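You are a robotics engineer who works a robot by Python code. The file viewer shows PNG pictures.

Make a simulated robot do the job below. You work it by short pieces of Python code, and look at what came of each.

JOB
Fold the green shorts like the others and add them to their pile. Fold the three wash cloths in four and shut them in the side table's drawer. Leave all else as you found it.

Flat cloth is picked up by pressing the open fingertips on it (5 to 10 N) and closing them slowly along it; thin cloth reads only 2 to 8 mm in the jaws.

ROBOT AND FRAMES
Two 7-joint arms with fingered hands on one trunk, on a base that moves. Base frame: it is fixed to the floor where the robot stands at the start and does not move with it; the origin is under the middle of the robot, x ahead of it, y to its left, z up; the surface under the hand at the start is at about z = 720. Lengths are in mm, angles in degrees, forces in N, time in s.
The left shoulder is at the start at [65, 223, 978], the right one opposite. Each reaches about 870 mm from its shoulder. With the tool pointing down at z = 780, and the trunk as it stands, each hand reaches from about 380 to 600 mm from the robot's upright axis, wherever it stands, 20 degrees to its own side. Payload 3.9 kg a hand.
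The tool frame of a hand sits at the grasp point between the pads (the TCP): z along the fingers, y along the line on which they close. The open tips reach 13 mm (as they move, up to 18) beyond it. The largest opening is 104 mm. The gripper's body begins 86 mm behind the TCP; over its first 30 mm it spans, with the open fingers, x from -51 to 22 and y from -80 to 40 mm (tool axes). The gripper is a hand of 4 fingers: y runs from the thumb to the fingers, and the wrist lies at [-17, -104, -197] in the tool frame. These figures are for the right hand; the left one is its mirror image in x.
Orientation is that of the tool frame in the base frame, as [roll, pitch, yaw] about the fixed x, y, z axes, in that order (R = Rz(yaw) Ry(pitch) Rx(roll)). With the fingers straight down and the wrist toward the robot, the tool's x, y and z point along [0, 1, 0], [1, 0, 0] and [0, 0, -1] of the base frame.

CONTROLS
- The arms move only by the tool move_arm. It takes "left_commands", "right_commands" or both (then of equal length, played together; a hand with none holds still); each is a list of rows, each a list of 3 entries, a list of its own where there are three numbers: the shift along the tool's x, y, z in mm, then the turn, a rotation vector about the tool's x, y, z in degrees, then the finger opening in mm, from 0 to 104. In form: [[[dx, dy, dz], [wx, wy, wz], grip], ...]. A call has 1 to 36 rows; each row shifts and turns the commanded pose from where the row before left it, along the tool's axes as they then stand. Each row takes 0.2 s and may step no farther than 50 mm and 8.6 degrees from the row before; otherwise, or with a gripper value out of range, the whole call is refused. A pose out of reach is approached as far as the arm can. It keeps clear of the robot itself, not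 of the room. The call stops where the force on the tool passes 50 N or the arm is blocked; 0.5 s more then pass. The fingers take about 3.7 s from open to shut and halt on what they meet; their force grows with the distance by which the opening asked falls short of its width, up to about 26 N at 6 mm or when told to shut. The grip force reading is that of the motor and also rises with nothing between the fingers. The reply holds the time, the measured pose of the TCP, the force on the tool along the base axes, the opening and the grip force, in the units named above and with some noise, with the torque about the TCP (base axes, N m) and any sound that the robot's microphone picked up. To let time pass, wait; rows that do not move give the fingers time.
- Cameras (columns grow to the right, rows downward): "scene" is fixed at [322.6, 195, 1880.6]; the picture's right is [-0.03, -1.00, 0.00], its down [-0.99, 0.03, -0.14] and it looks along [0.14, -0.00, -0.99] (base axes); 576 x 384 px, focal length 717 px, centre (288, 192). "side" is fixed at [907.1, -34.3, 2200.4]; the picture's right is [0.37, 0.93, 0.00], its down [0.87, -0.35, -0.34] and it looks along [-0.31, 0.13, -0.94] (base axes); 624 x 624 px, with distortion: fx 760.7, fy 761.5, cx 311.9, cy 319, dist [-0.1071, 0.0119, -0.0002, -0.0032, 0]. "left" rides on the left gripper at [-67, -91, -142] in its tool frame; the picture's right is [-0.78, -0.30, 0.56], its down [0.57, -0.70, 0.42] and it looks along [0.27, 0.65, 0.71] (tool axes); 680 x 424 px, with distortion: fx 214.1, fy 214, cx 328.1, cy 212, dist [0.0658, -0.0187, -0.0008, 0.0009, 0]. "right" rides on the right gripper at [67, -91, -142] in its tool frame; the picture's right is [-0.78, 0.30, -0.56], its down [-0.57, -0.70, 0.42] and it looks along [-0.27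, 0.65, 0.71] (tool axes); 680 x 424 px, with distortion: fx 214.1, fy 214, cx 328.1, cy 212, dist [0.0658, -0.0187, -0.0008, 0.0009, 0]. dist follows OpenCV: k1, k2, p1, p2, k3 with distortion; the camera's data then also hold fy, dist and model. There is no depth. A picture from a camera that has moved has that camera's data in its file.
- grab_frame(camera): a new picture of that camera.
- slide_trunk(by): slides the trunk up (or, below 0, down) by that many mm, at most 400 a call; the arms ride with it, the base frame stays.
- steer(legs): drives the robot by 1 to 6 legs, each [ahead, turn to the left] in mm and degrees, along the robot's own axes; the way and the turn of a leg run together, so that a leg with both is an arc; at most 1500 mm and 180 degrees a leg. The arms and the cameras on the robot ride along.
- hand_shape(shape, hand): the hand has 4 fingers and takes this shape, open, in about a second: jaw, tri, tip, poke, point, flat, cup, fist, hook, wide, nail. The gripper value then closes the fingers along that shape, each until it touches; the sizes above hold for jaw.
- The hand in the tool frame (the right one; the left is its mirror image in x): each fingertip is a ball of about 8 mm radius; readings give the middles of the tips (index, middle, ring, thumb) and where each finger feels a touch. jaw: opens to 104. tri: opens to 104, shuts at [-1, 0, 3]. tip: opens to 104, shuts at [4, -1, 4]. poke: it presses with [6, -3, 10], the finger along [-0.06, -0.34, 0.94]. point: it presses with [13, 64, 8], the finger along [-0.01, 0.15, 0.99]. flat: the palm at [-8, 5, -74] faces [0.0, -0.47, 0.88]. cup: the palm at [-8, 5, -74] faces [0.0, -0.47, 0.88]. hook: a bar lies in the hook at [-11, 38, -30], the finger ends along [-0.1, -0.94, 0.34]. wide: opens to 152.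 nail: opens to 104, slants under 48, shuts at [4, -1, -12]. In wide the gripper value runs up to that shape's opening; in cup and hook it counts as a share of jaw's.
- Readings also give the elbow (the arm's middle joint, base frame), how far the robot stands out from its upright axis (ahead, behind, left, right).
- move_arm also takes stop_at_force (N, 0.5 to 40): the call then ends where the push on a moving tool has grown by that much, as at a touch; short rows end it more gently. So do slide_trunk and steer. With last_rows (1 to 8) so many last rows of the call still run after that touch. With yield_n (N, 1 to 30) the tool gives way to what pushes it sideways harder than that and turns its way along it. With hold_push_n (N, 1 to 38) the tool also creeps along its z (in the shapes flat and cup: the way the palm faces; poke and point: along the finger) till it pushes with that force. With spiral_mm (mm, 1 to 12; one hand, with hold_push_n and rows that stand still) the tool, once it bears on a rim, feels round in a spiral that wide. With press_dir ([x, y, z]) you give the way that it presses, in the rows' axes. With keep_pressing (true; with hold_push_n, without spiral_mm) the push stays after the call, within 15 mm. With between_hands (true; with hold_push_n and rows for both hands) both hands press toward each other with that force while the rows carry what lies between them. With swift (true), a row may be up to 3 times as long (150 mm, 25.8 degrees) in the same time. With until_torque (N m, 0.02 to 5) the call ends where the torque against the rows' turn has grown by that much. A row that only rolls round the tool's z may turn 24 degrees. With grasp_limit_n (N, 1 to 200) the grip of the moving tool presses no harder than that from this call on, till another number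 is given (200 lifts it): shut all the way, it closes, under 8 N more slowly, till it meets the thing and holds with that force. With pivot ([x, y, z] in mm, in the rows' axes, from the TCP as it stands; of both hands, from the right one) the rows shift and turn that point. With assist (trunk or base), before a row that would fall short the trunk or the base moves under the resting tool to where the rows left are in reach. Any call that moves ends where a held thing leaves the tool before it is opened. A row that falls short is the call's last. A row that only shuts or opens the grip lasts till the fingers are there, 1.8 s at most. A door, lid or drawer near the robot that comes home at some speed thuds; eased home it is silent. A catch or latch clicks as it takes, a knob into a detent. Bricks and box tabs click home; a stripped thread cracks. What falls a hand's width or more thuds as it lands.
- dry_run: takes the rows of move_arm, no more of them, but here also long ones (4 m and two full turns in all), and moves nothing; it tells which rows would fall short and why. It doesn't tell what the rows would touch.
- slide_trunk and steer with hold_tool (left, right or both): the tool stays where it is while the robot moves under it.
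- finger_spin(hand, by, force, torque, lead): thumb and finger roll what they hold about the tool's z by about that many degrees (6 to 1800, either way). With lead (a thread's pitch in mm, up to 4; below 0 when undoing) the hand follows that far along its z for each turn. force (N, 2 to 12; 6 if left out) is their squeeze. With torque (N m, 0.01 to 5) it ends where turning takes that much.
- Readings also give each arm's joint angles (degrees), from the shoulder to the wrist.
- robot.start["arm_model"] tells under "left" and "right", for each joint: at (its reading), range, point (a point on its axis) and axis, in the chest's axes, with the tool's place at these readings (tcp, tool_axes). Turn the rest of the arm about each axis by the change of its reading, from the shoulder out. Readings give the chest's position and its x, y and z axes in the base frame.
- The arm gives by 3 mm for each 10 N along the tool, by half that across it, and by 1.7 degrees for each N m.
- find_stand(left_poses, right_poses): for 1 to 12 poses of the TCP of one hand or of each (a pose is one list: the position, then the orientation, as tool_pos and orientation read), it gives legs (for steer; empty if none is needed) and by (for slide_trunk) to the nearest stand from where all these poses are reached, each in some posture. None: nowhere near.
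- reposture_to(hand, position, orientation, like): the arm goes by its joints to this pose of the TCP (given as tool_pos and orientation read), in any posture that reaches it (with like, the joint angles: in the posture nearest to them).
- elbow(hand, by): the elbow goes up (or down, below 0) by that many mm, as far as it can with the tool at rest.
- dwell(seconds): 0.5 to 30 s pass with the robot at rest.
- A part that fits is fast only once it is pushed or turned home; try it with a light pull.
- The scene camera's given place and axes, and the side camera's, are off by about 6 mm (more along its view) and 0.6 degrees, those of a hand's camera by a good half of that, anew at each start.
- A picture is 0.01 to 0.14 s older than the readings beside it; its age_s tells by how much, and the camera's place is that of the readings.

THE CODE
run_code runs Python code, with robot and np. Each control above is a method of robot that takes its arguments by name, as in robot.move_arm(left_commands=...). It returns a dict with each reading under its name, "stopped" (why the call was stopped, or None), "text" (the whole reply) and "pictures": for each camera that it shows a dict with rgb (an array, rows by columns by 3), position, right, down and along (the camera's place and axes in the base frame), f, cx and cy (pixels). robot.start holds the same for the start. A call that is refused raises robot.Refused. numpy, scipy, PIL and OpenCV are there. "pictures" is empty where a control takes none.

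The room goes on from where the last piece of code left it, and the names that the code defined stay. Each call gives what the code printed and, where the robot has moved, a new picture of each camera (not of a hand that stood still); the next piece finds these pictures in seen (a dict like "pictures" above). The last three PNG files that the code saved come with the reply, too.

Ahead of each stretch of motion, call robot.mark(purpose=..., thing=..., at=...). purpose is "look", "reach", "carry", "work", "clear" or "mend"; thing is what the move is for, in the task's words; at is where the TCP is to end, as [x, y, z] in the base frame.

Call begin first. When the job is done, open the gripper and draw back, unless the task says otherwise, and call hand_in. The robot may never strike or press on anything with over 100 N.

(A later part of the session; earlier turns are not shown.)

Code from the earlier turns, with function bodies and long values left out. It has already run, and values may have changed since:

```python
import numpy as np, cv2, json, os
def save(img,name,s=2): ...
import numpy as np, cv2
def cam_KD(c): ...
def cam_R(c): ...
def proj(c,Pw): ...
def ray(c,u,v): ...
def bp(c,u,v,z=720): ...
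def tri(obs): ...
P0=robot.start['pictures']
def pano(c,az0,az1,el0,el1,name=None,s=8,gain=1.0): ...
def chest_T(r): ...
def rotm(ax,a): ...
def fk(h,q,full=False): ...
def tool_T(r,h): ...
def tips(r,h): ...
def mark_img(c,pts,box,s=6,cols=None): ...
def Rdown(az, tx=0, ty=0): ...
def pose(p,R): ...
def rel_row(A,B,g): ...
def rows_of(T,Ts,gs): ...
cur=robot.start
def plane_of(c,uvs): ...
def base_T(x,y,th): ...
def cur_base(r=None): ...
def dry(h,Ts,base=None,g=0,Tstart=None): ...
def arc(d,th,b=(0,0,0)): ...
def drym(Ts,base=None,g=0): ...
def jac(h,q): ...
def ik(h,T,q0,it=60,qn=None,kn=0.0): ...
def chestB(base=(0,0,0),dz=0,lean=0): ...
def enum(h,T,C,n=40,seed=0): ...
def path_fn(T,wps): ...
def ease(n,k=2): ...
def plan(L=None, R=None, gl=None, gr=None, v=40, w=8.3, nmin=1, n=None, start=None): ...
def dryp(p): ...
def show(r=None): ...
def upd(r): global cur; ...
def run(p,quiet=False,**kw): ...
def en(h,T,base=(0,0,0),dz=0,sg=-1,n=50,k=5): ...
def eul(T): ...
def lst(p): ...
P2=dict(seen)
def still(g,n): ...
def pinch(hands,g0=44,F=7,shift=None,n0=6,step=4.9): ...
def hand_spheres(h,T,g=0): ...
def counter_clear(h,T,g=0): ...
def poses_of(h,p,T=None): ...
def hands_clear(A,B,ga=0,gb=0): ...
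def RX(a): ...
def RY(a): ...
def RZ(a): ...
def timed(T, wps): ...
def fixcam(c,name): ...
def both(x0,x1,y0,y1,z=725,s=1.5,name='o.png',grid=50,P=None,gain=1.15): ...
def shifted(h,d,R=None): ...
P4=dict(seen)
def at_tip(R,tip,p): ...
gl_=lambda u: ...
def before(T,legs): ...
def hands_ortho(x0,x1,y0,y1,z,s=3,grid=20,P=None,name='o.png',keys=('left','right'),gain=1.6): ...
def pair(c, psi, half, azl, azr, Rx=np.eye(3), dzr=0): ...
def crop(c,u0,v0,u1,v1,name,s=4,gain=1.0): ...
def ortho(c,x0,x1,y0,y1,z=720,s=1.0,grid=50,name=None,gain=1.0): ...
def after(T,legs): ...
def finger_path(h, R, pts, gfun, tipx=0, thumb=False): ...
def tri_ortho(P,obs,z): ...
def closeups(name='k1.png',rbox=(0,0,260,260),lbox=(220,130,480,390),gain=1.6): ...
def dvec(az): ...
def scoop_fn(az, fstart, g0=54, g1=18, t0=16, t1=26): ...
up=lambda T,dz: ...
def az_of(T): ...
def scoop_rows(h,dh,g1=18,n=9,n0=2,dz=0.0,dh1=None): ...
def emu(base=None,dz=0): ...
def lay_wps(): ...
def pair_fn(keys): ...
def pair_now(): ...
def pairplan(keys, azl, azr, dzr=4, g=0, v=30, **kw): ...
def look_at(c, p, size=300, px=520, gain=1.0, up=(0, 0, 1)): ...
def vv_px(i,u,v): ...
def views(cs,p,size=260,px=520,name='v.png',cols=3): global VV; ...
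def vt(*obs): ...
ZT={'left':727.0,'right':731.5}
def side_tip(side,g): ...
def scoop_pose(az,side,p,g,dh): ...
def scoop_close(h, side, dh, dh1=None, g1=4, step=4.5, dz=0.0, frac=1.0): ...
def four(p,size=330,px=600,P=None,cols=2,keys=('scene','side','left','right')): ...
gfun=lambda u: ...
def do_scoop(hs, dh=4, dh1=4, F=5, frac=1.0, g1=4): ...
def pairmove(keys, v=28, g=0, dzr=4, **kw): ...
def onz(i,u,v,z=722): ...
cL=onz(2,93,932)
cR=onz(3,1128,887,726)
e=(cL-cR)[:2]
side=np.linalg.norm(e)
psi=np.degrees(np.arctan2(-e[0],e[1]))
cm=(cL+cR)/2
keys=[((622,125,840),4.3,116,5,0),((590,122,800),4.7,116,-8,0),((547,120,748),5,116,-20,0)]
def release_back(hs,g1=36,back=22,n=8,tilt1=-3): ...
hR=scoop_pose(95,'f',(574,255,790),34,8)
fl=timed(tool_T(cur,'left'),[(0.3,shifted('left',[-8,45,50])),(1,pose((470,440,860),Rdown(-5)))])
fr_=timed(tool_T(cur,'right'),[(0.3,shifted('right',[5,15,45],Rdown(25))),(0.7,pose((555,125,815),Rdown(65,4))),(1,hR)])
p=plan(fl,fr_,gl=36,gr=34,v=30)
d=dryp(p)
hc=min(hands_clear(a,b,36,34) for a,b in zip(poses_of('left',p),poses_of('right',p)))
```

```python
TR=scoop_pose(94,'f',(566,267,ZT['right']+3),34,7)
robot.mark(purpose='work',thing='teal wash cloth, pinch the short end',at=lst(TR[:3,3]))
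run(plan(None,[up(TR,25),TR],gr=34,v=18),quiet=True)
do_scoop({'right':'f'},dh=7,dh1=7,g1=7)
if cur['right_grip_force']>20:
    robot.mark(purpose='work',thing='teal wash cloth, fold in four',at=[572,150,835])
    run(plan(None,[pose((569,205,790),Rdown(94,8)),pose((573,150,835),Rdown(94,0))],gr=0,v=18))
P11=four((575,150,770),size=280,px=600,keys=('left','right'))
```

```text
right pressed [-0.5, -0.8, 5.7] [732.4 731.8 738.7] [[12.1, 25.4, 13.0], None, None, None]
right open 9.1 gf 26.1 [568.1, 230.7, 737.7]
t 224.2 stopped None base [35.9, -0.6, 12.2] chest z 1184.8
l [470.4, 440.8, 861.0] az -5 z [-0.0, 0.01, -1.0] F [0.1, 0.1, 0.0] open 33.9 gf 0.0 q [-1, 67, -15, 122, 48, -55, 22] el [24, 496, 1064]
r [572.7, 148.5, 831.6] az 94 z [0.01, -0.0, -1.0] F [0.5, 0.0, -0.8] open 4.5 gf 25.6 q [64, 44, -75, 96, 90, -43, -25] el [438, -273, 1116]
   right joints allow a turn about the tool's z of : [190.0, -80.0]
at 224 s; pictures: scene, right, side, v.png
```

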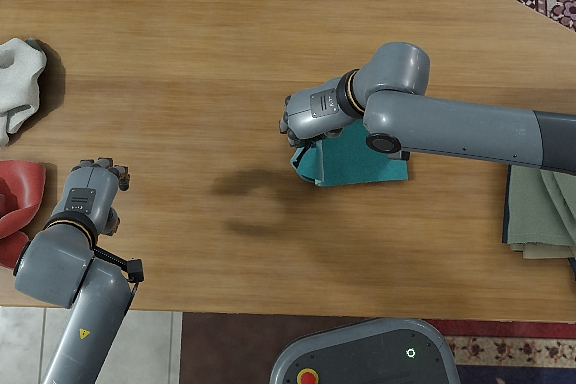

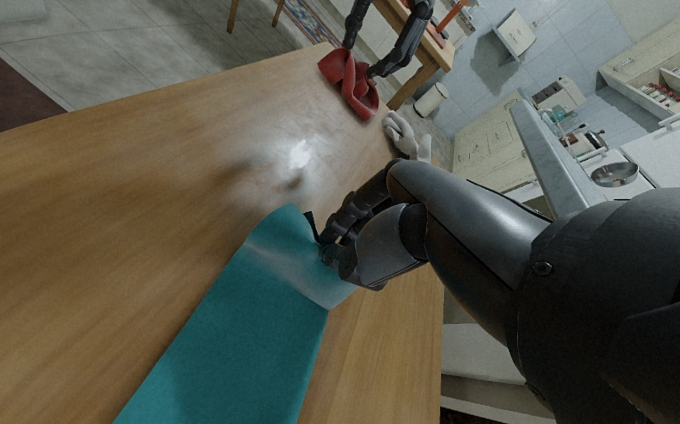

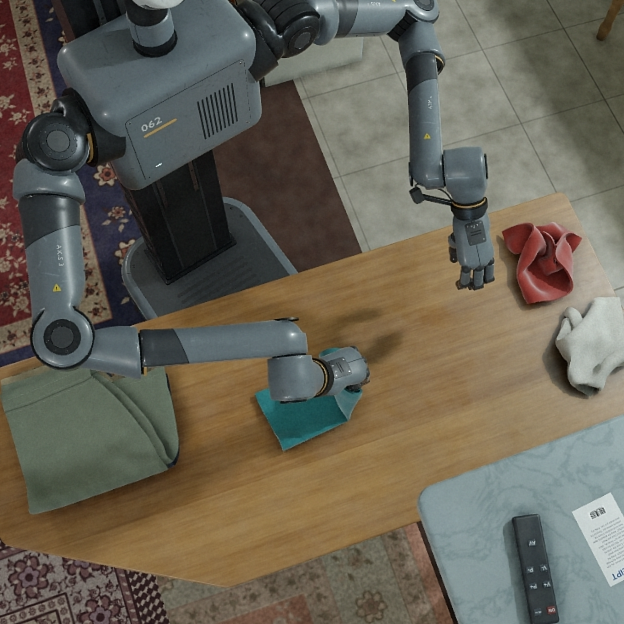

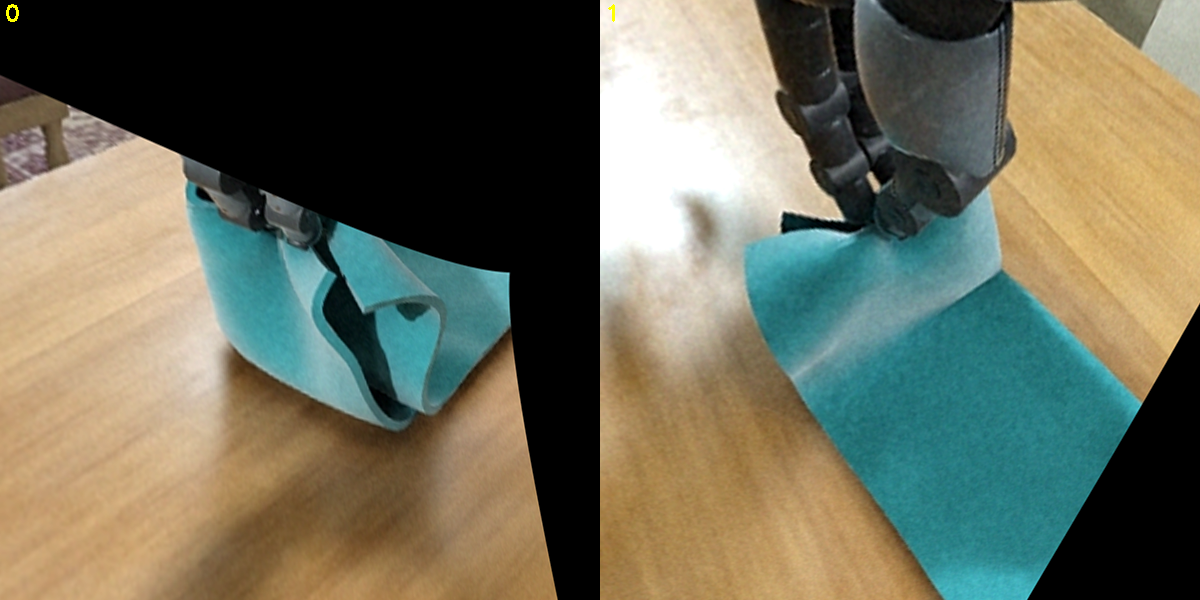

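```python
print(onz(0,0,0) is None, bp(fixcam(seen['scene'],'scene'),408,179.5,728),bp(fixcam(seen['side'],'side'),285,450,728))
run(plan(None,[pose((577,85,815),Rdown(94,-10)),pose((579,28,756),Rdown(94,-22))],gr=0,v=18))
P11=four((580,60,740),size=220,px=600,keys=('left','right'))
```

```text
False [520.1  -3.5 728. ] [646.8   8.5 728. ]
t 227.0 stopped None base [35.9, -0.6, 12.2] chest z 1185.1
l [470.4, 440.8, 860.9] az -5 z [-0.0, 0.01, -1.0] F [0.0, 0.1, -0.1] open 33.9 gf 0.1 q [-1, 67, -15, 122, 48, -55, 22] el [24, 496, 1064]
r [577.9, 27.4, 756.3] az 94 z [-0.03, 0.38, -0.93] F [0.8, 0.9, 0.7] open 4.2 gf 26.1 q [34, 51, -52, 86, 122, -45, -79] el [358, -356, 1039]
   right joints allow a turn about the tool's z of : [20.0, -140.0]
at 227 s; pictures: scene, right, side, v.png
```

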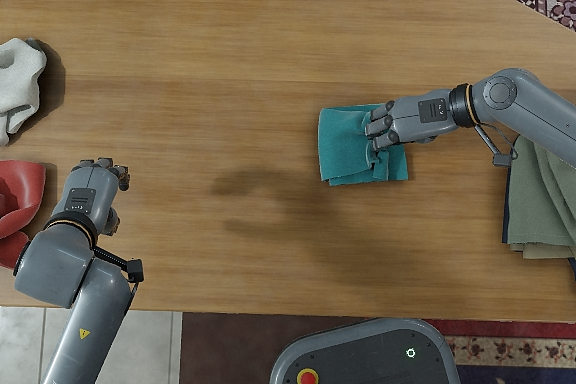

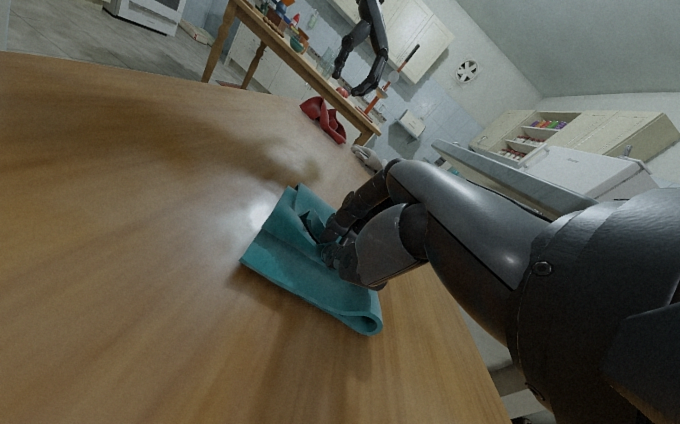

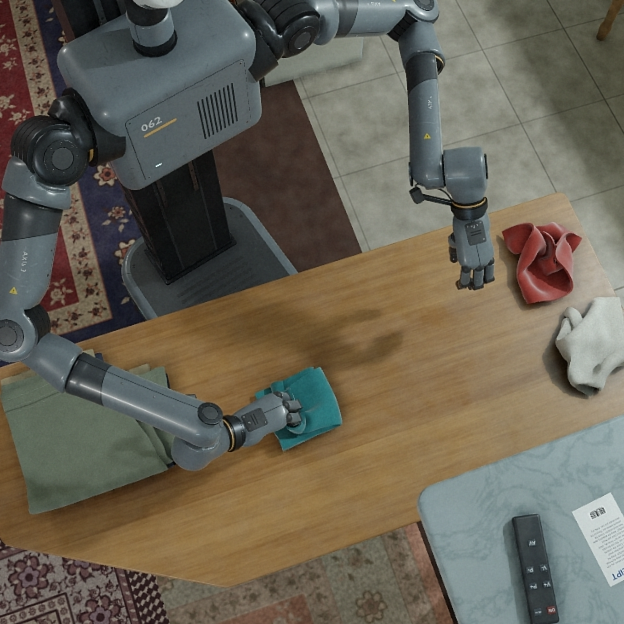

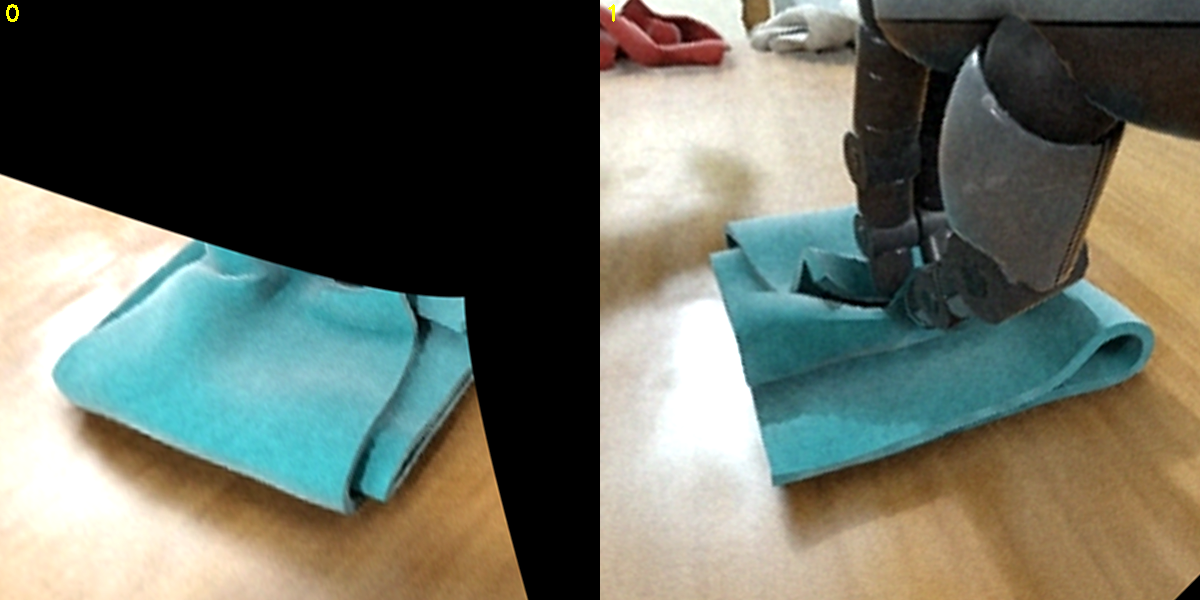

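```python
P11={k:robot.grab_frame(camera=k)['pictures'][k] for k in('scene','side','left','right')}
hands_ortho(490,670,-30,170,738,s=4,P=P11,keys=('scene','side'),gain=1.3)
four((545,45,740),size=110,px=700,P=P11,keys=('left','right'))
```

```text
at 227 s; pictures: o.png, v.png
```

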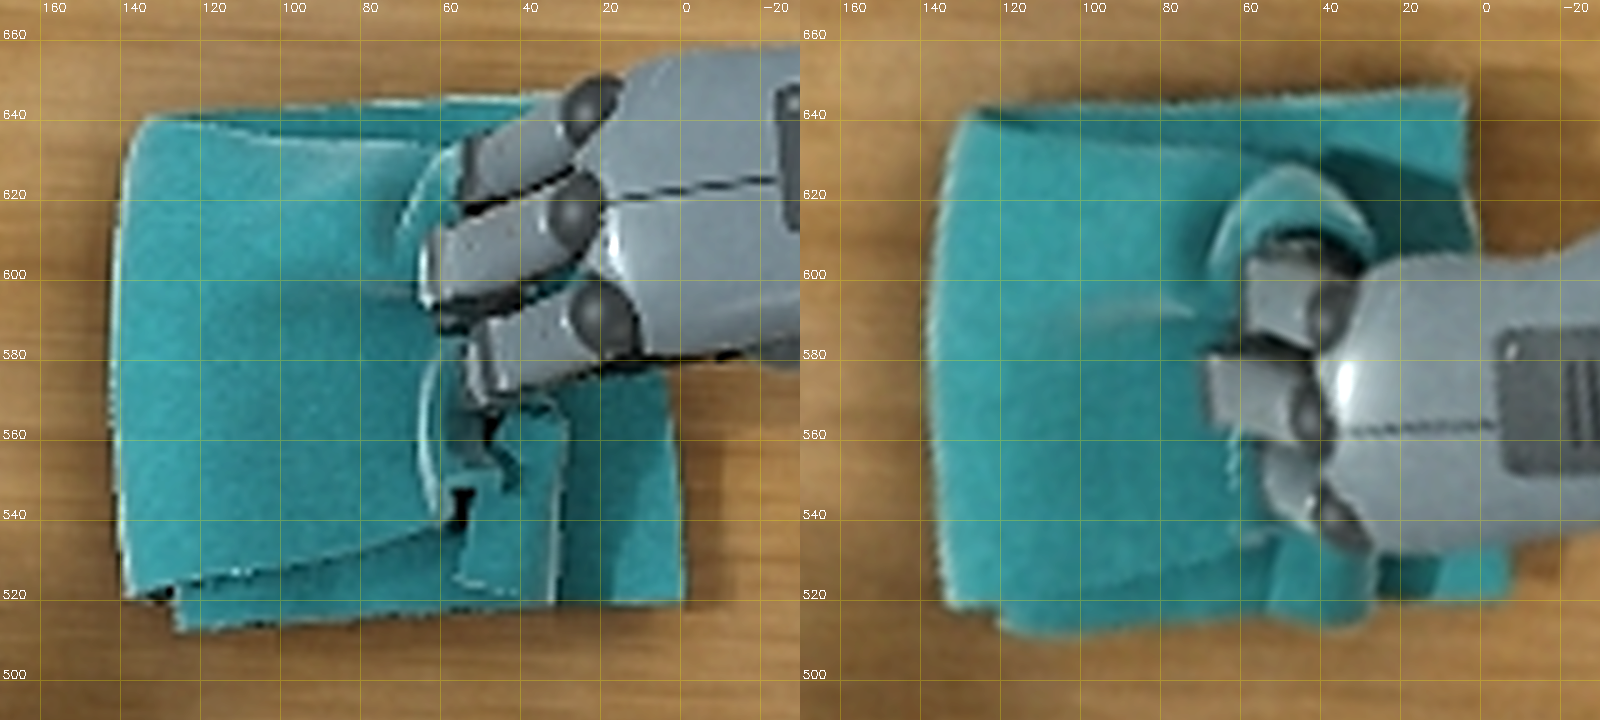

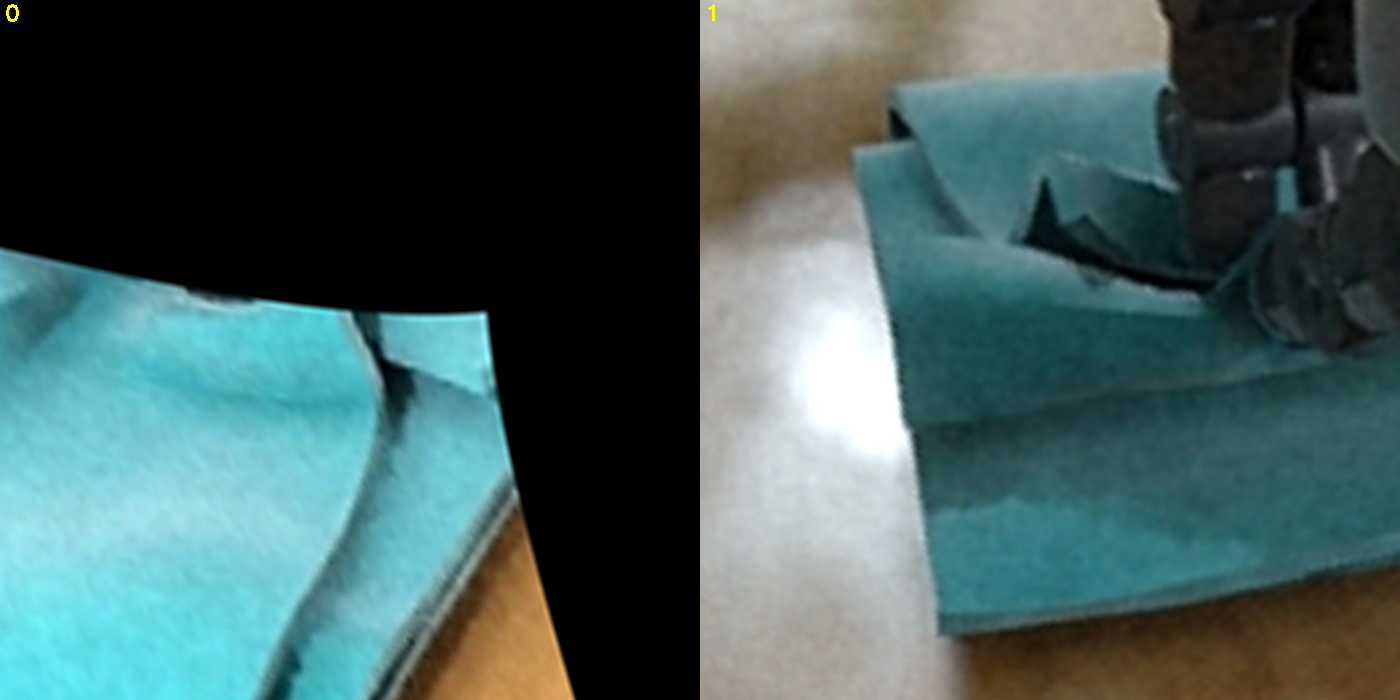

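```python
robot.mark(purpose='work',thing='teal wash cloth, smooth the end',at=[565,-45,757])
run(plan(None,[shifted('right',[2,-12,1],Rdown(94,-12))],gr=0,n=3),quiet=True)
T=tool_T(cur,'right');f0=T[:3,3]+T[:3,:3]@np.array([0,10,3.7]);print(f0)
gfun=lambda u:min(40,8+32*u/0.35)
f=finger_path('right',lambda u:Rdown(94,-12+22*min(1,u/0.35)),[(0,f0),(0.25,f0+[-2,5,-5]),(0.4,[f0[0]-8,f0[1]+2,748]),(0.85,[f0[0]-22,-12,746]),(1,[f0[0]-24,-26,756])],gfun)
p=plan(None,f,gr=gfun,n=14);d=dryp(p);print(d)
if 'every' in d[1]:
    run(p,quiet=True)
    run(plan(None,[shifted('right',[-10,-10,70],Rdown(70,0))],gr=40,v=25))
    P11={k:robot.grab_frame(camera=k)['pictures'][k] for k in('scene','side','left','right')}
    four((580,65,738),size=200,px=600,P=P11)
```

```text
[578.9  27.  755.2]
(14, 'every row is in reach')
t 233.6 stopped None base [35.9, -0.6, 12.2] chest z 1183.9
l [470.3, 440.7, 861.2] az -5 z [0.0, 0.01, -1.0] F [0.1, -0.1, 0.0] open 33.9 gf 0.1 q [-1, 67, -15, 122, 48, -56, 22] el [24, 497, 1063]
r [548.0, -63.4, 834.8] az 70 z [0.01, -0.01, -1.0] F [0.2, -0.2, -0.9] open 39.8 gf 0.1 q [48, 83, -74, 124, 76, -28, -4] el [333, -435, 1175]
   right joints allow a turn about the tool's z of : [150.0, -190.0]
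at 234 s; pictures: scene, right, side, v.png
```

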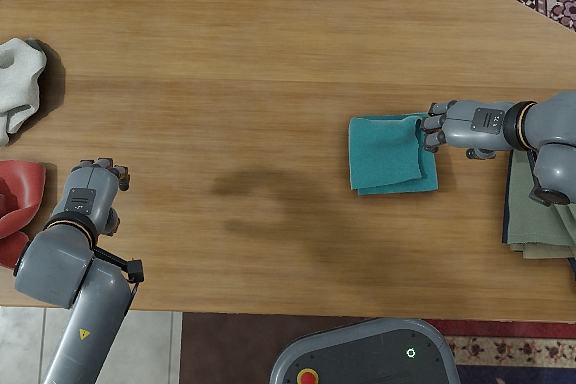

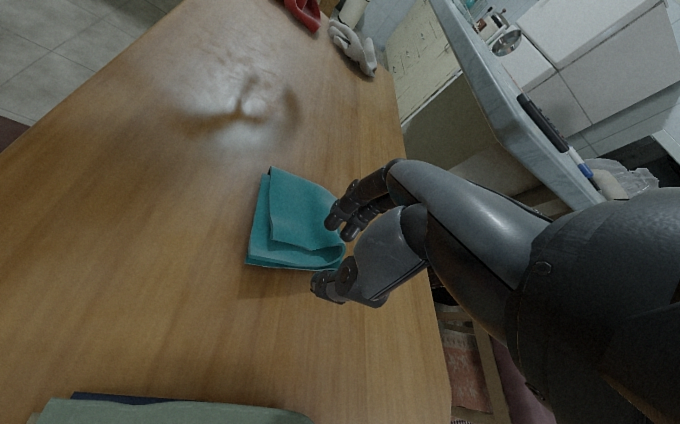

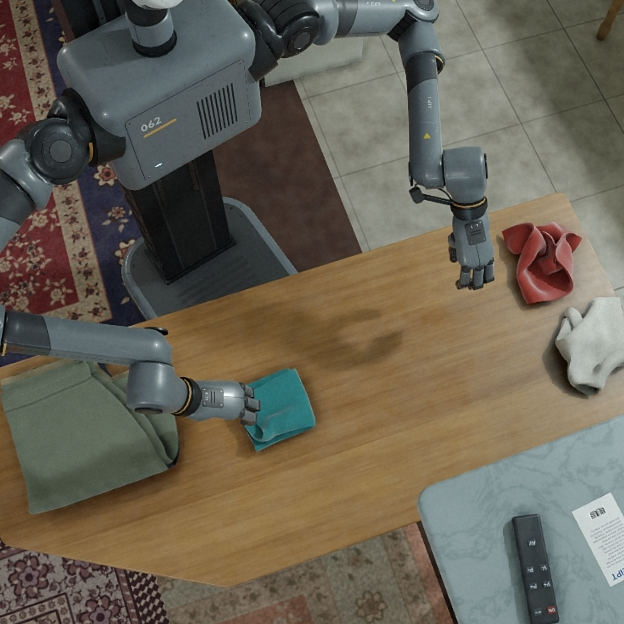

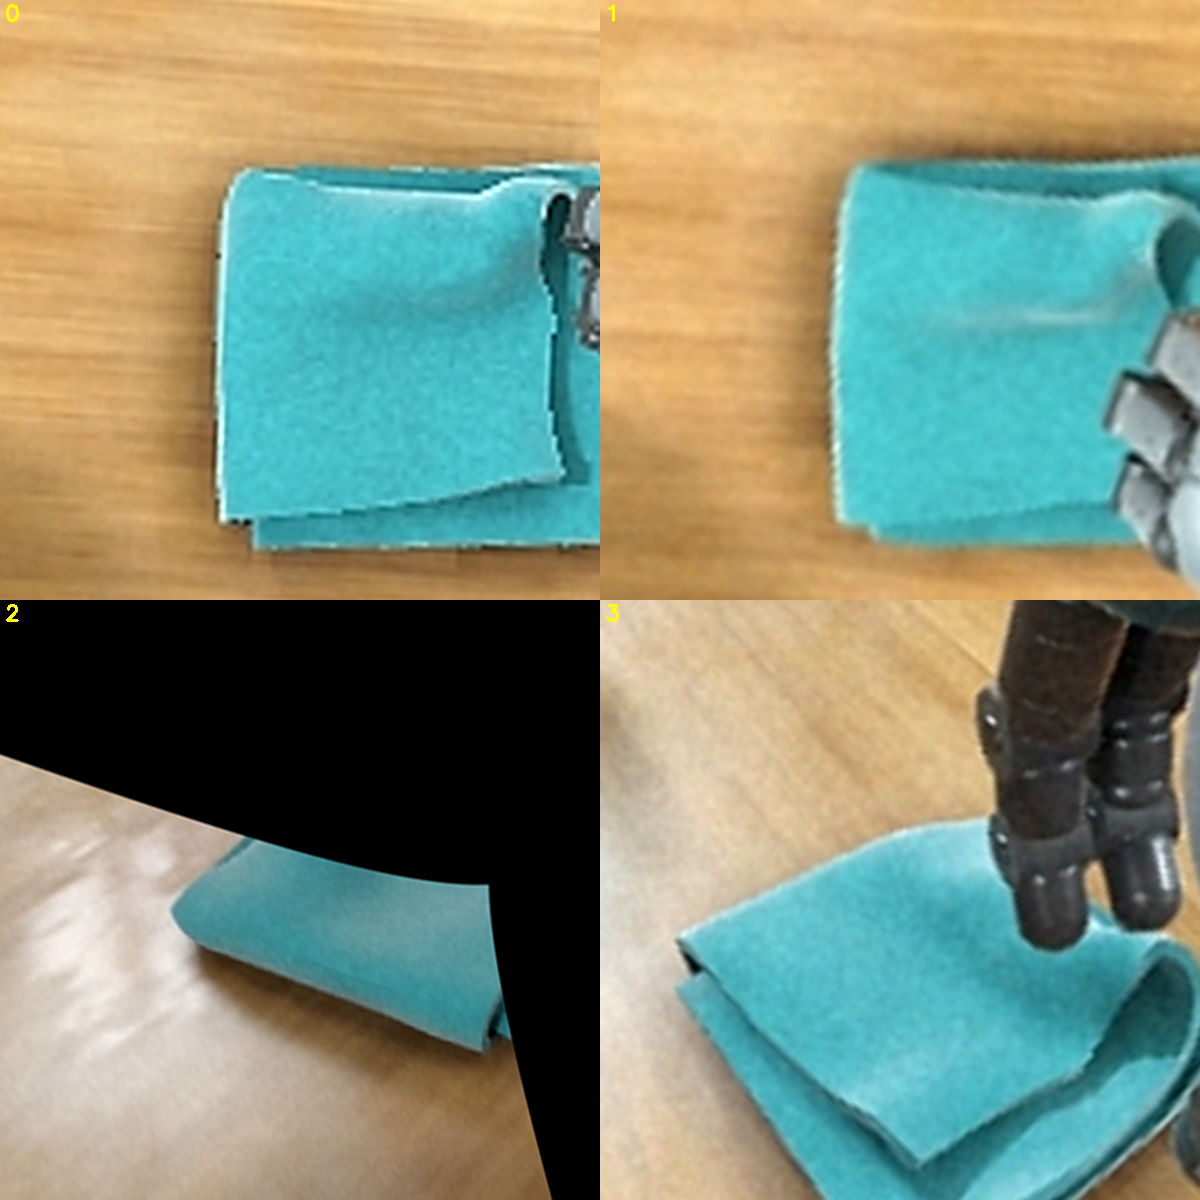

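```python
P12={k:robot.grab_frame(camera=k)['pictures'][k] for k in('scene','side','left','right')}
views([fixcam(P12['scene'],'scene'),fixcam(P12['side'],'side'),P12['left'],P0['left'],P11['right'],P2['right']],(475,675,750),size=260)
print(os.listdir('pics')[-8:],len(os.listdir('pics')))
```

```text
['082_scene.json', '201_right.json', '120_left.json', '267_left.json', '212_right.png', '279_left.json', '085_scene.json', '300_side.png'] 668
at 234 s; pictures: v.png
```

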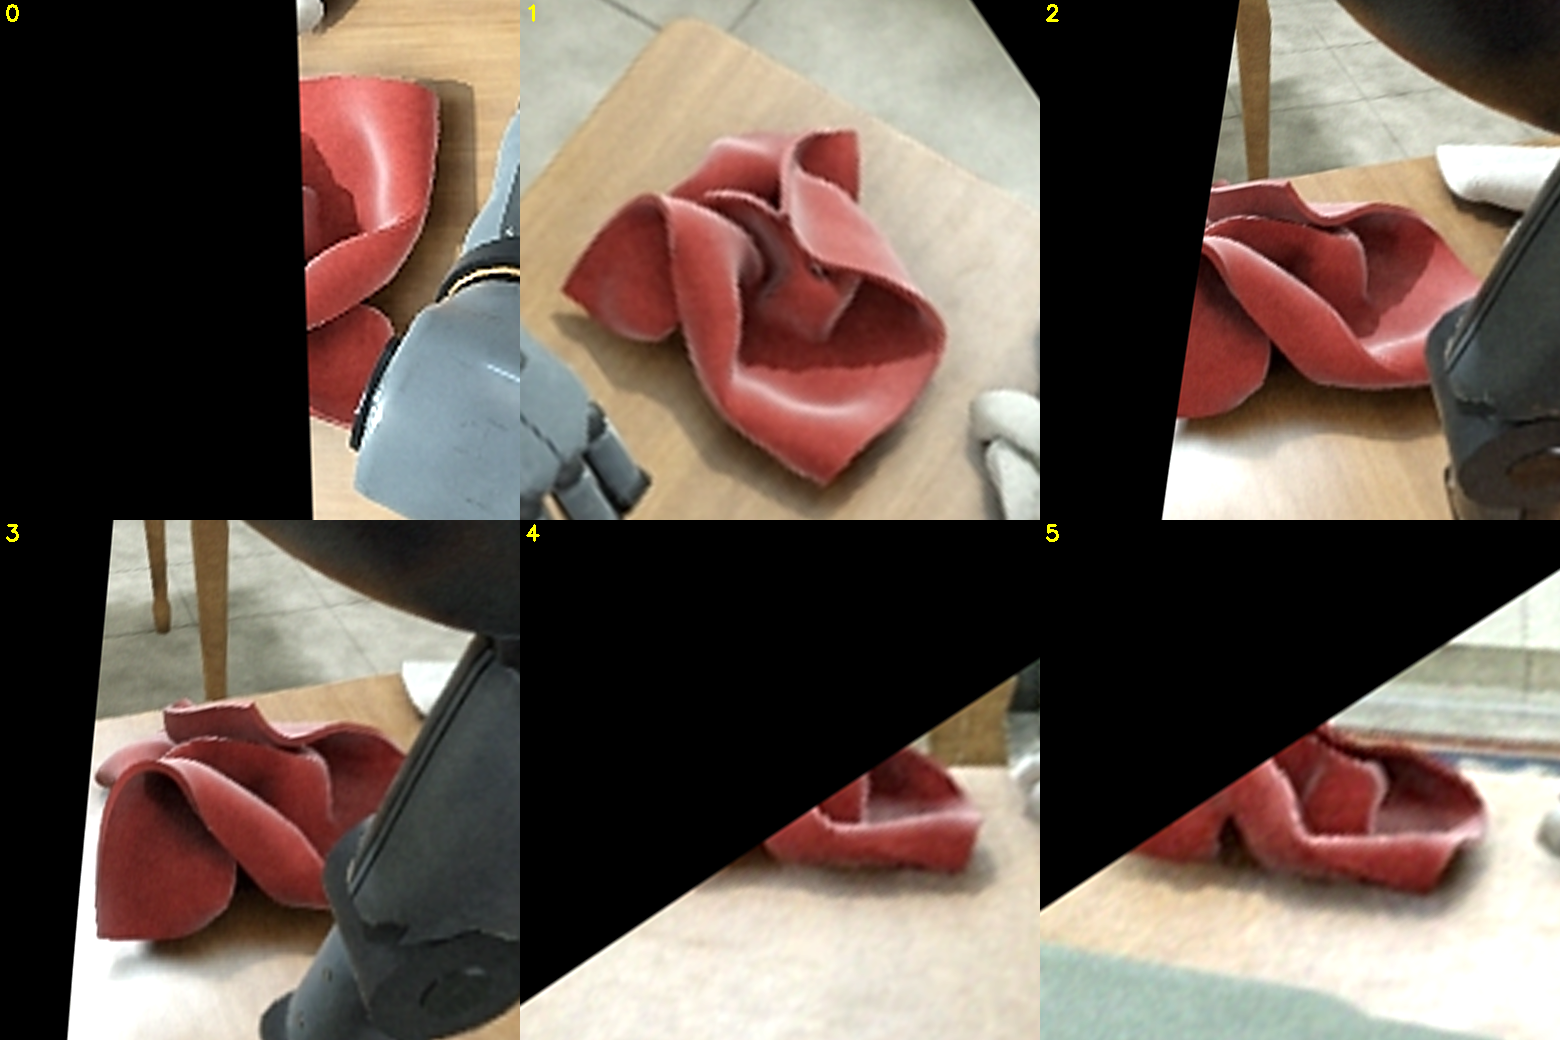

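```python
print('A',vt((1,562,290),(3,98,938)));print('D',vt((1,826,485),(0,440,90),(4,962,872),(5,1425,895)))
print('arch',vt((1,662,195),(3,160,760),(2,1213,238)))
Dx=fixcam(P12['side'],'side')
print('wall',[bp(Dx,u,v,0) for u,v in[(265,84),(361,62),(243,30)]],'kitchen leg',bp(Dx,602,38,0))
print('table corner',bp(Dx,565,193,719))
print('table leg',bp(P4['left'],0,0,0) is None)
hands_ortho(470,660,-80,120,738,s=3.5,P=P12,keys=('scene','right'),gain=1.4)
```

```text
A (array([381.7, 615.5, 730. ]), array([2.7, 2.7]))
D (array([555.1, 585.7, 732. ]), array([1.4, 2.8, 0.5, 1.9]))
arch (array([422.9, 652. , 794.6]), array([3.7, 1.9, 4.7]))
wall [array([-691.1,  428.8,    0. ]), array([-653.7,  777.9,    0. ]), array([-944.2,  439.2,    0. ])] kitchen leg [-439.8 1656.1    0. ]
table corner [348.2 796.5 719. ]
table leg False
at 234 s; pictures: o.png
```

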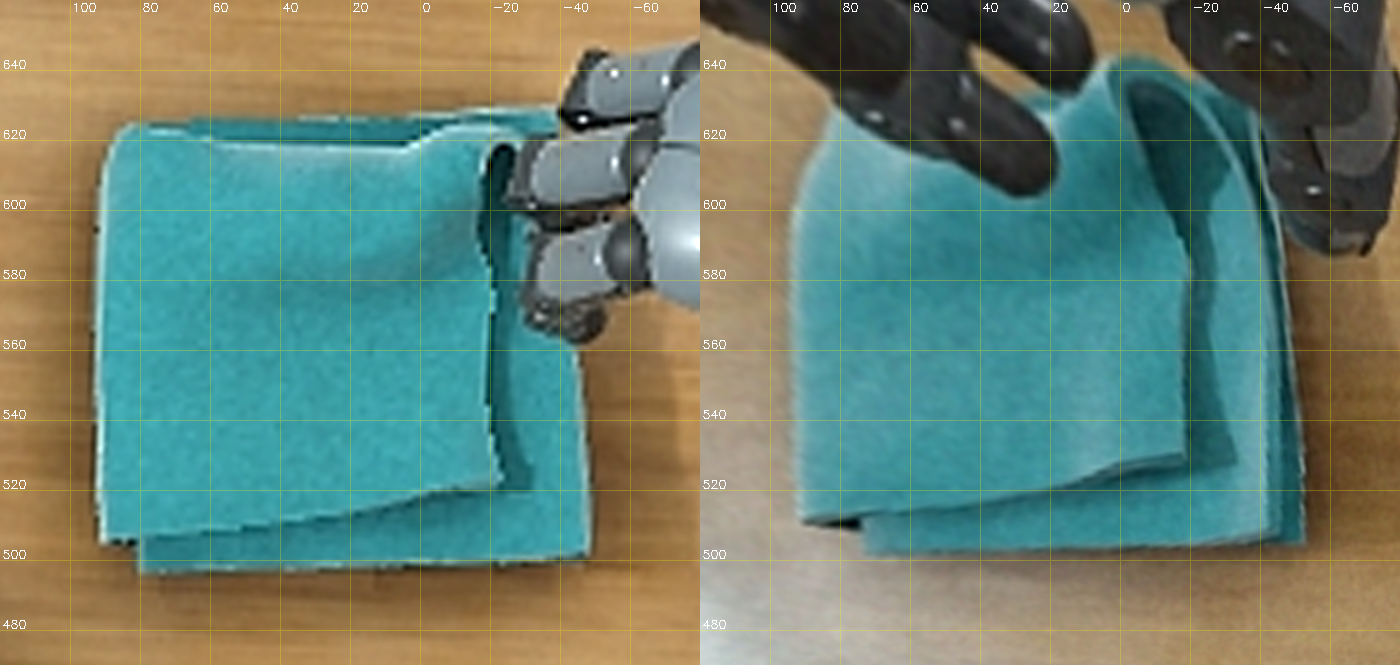

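```python
import inspect,time
show()
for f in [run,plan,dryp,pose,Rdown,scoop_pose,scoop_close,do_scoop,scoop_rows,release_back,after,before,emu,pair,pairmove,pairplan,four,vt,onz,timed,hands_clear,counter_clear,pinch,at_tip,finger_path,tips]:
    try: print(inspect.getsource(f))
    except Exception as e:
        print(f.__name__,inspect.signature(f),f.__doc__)
```

```text
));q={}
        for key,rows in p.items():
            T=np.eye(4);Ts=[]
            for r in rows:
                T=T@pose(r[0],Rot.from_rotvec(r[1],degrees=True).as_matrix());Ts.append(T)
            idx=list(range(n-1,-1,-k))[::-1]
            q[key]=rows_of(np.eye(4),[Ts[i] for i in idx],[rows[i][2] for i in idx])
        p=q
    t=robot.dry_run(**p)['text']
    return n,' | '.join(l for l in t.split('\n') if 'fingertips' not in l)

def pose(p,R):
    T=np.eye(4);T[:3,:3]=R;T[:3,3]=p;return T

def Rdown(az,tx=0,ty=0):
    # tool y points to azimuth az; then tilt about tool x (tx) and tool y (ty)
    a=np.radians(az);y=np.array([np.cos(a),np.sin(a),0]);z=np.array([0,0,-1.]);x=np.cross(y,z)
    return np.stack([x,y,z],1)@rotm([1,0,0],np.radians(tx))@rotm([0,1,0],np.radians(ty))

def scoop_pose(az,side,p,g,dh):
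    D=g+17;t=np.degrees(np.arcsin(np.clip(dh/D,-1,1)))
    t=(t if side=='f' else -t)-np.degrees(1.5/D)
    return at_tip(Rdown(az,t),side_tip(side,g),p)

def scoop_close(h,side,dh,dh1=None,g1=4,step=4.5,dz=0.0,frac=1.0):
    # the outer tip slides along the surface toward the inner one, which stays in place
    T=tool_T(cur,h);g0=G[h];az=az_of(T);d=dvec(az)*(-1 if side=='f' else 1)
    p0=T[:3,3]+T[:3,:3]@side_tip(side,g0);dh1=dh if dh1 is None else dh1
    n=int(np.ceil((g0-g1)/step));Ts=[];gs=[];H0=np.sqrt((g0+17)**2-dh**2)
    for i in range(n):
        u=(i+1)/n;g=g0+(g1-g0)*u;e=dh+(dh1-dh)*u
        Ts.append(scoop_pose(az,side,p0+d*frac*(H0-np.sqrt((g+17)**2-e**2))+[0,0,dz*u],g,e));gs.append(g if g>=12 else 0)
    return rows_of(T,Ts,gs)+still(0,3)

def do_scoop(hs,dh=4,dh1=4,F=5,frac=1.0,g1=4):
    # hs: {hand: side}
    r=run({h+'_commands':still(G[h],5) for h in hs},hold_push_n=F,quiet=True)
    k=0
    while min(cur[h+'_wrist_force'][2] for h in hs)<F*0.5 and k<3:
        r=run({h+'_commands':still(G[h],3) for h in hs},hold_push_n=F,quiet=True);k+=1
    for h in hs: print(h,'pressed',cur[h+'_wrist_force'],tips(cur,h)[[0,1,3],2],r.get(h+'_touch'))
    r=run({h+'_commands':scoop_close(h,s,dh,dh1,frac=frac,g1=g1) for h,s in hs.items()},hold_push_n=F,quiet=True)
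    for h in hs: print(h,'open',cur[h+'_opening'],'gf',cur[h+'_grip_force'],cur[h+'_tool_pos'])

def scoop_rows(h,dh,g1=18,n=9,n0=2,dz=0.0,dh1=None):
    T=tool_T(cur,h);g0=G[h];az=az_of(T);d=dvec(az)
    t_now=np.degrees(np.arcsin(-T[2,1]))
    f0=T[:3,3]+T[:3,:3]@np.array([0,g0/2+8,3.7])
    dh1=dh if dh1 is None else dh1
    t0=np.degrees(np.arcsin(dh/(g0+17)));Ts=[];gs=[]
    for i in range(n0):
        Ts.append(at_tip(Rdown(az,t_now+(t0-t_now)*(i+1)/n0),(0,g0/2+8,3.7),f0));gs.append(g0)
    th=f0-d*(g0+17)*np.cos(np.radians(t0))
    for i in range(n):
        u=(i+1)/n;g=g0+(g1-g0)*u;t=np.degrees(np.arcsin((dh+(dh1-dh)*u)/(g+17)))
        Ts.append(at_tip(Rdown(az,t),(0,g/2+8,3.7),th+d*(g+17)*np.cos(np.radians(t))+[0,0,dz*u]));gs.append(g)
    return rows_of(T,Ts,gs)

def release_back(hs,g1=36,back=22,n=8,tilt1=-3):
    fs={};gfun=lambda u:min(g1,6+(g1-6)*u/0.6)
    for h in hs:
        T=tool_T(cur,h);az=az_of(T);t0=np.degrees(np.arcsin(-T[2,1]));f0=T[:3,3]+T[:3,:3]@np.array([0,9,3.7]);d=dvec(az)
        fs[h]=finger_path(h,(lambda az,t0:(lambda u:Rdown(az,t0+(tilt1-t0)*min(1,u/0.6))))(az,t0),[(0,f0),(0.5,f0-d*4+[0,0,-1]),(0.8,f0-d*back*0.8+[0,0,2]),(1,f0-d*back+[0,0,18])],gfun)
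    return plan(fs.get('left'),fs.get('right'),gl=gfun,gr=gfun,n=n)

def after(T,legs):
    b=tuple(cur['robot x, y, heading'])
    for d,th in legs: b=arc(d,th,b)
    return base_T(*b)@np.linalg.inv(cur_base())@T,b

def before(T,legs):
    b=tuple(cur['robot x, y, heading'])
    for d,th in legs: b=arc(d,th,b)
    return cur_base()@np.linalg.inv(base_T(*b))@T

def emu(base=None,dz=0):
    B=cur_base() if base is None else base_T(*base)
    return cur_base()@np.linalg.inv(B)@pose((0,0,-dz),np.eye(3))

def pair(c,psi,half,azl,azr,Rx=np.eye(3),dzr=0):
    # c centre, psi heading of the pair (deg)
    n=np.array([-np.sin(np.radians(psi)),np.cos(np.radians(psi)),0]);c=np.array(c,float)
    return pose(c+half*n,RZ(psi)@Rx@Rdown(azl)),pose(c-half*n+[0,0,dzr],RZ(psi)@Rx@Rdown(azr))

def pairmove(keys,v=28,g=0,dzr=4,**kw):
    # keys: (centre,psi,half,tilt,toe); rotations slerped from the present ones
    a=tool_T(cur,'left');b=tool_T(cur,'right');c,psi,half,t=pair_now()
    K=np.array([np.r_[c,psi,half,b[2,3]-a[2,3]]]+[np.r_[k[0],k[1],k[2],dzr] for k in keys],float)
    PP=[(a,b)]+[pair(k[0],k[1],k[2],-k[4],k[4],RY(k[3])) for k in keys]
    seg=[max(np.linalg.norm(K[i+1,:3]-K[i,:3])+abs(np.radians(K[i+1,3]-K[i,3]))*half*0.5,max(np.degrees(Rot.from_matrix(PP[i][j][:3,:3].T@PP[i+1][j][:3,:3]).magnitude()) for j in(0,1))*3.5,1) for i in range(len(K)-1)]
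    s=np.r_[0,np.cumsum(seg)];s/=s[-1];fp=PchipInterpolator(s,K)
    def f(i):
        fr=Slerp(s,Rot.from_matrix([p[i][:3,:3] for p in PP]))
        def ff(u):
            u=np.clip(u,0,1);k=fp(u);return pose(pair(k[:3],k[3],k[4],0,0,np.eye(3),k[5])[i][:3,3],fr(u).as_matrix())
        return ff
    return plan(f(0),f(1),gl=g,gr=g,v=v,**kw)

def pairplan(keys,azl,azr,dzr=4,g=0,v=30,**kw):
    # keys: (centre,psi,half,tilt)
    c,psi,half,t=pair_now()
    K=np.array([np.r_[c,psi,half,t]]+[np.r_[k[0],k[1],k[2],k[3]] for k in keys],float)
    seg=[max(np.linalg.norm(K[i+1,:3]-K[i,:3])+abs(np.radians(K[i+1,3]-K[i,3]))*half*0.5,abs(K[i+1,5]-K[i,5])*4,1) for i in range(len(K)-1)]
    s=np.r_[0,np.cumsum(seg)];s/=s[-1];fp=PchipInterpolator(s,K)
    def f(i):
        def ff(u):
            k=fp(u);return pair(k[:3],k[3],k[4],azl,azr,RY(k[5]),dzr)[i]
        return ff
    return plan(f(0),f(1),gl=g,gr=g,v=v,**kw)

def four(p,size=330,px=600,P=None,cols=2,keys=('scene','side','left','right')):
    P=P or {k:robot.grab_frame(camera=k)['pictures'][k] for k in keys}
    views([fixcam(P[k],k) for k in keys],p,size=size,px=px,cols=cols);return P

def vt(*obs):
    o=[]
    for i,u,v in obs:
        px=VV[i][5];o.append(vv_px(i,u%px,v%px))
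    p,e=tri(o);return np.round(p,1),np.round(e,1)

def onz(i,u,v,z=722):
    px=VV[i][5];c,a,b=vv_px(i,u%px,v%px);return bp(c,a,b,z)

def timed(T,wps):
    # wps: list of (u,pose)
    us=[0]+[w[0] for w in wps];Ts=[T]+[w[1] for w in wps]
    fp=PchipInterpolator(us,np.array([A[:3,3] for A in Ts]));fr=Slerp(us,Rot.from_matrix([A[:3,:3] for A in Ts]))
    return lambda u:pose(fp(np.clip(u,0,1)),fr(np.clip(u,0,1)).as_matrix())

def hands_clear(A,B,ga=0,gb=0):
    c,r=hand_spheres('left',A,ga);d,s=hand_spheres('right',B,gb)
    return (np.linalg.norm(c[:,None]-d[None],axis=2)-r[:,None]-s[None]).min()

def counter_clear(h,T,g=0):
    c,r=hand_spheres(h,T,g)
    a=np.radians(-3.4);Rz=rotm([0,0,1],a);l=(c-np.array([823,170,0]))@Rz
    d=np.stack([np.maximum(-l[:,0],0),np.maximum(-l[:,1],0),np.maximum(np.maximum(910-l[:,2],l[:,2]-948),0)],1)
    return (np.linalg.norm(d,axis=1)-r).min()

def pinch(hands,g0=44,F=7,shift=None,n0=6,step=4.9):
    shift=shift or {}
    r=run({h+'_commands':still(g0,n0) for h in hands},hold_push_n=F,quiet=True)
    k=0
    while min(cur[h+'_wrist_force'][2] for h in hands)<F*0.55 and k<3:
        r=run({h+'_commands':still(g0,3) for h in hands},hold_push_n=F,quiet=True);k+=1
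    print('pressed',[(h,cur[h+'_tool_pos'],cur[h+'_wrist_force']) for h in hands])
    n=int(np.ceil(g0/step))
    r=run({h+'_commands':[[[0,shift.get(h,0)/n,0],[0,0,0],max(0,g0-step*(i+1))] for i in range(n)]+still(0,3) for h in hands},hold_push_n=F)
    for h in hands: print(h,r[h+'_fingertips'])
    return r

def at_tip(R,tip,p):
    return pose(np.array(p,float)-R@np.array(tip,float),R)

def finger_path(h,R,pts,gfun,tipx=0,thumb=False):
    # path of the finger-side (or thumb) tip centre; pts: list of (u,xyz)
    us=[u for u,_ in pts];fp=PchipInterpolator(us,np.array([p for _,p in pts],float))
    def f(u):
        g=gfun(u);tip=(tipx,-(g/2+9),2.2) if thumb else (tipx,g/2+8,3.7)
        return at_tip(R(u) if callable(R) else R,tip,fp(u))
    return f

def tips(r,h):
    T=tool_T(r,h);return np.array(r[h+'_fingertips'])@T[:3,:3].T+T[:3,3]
at 234 s; pictures: none, as the robot has not moved
```

```python
show()
P13={k:robot.grab_frame(camera=k)['pictures'][k] for k in ('scene','side','left','right')}
from PIL import Image
Image.fromarray(P13['scene']['rgb']).resize((1152,768),Image.LANCZOS).save('a.png')
Image.fromarray(P13['side']['rgb']).resize((1100,1100),Image.LANCZOS).save('b.png')
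Image.fromarray(np.vstack([P13['left']['rgb'],P13['right']['rgb']])).resize((1020,1272),Image.LANCZOS).save('c.png')
```

```text
t 233.6 stopped None base [35.9, -0.6, 12.2] chest z 1183.9
l [470.3, 440.7, 861.2] az -5 z [0.0, 0.01, -1.0] F [0.1, -0.1, 0.0] open 33.9 gf 0.1 q [-1, 67, -15, 122, 48, -56, 22] el [24, 497, 1063]
r [548.0, -63.4, 834.8] az 70 z [0.01, -0.01, -1.0] F [0.2, -0.2, -0.9] open 39.8 gf 0.1 q [48, 83, -74, 124, 76, -28, -4] el [333, -435, 1175]
   right joints allow a turn about the tool's z of : [150.0, -190.0]
at 234 s; pictures: a.png, b.png, c.png
```

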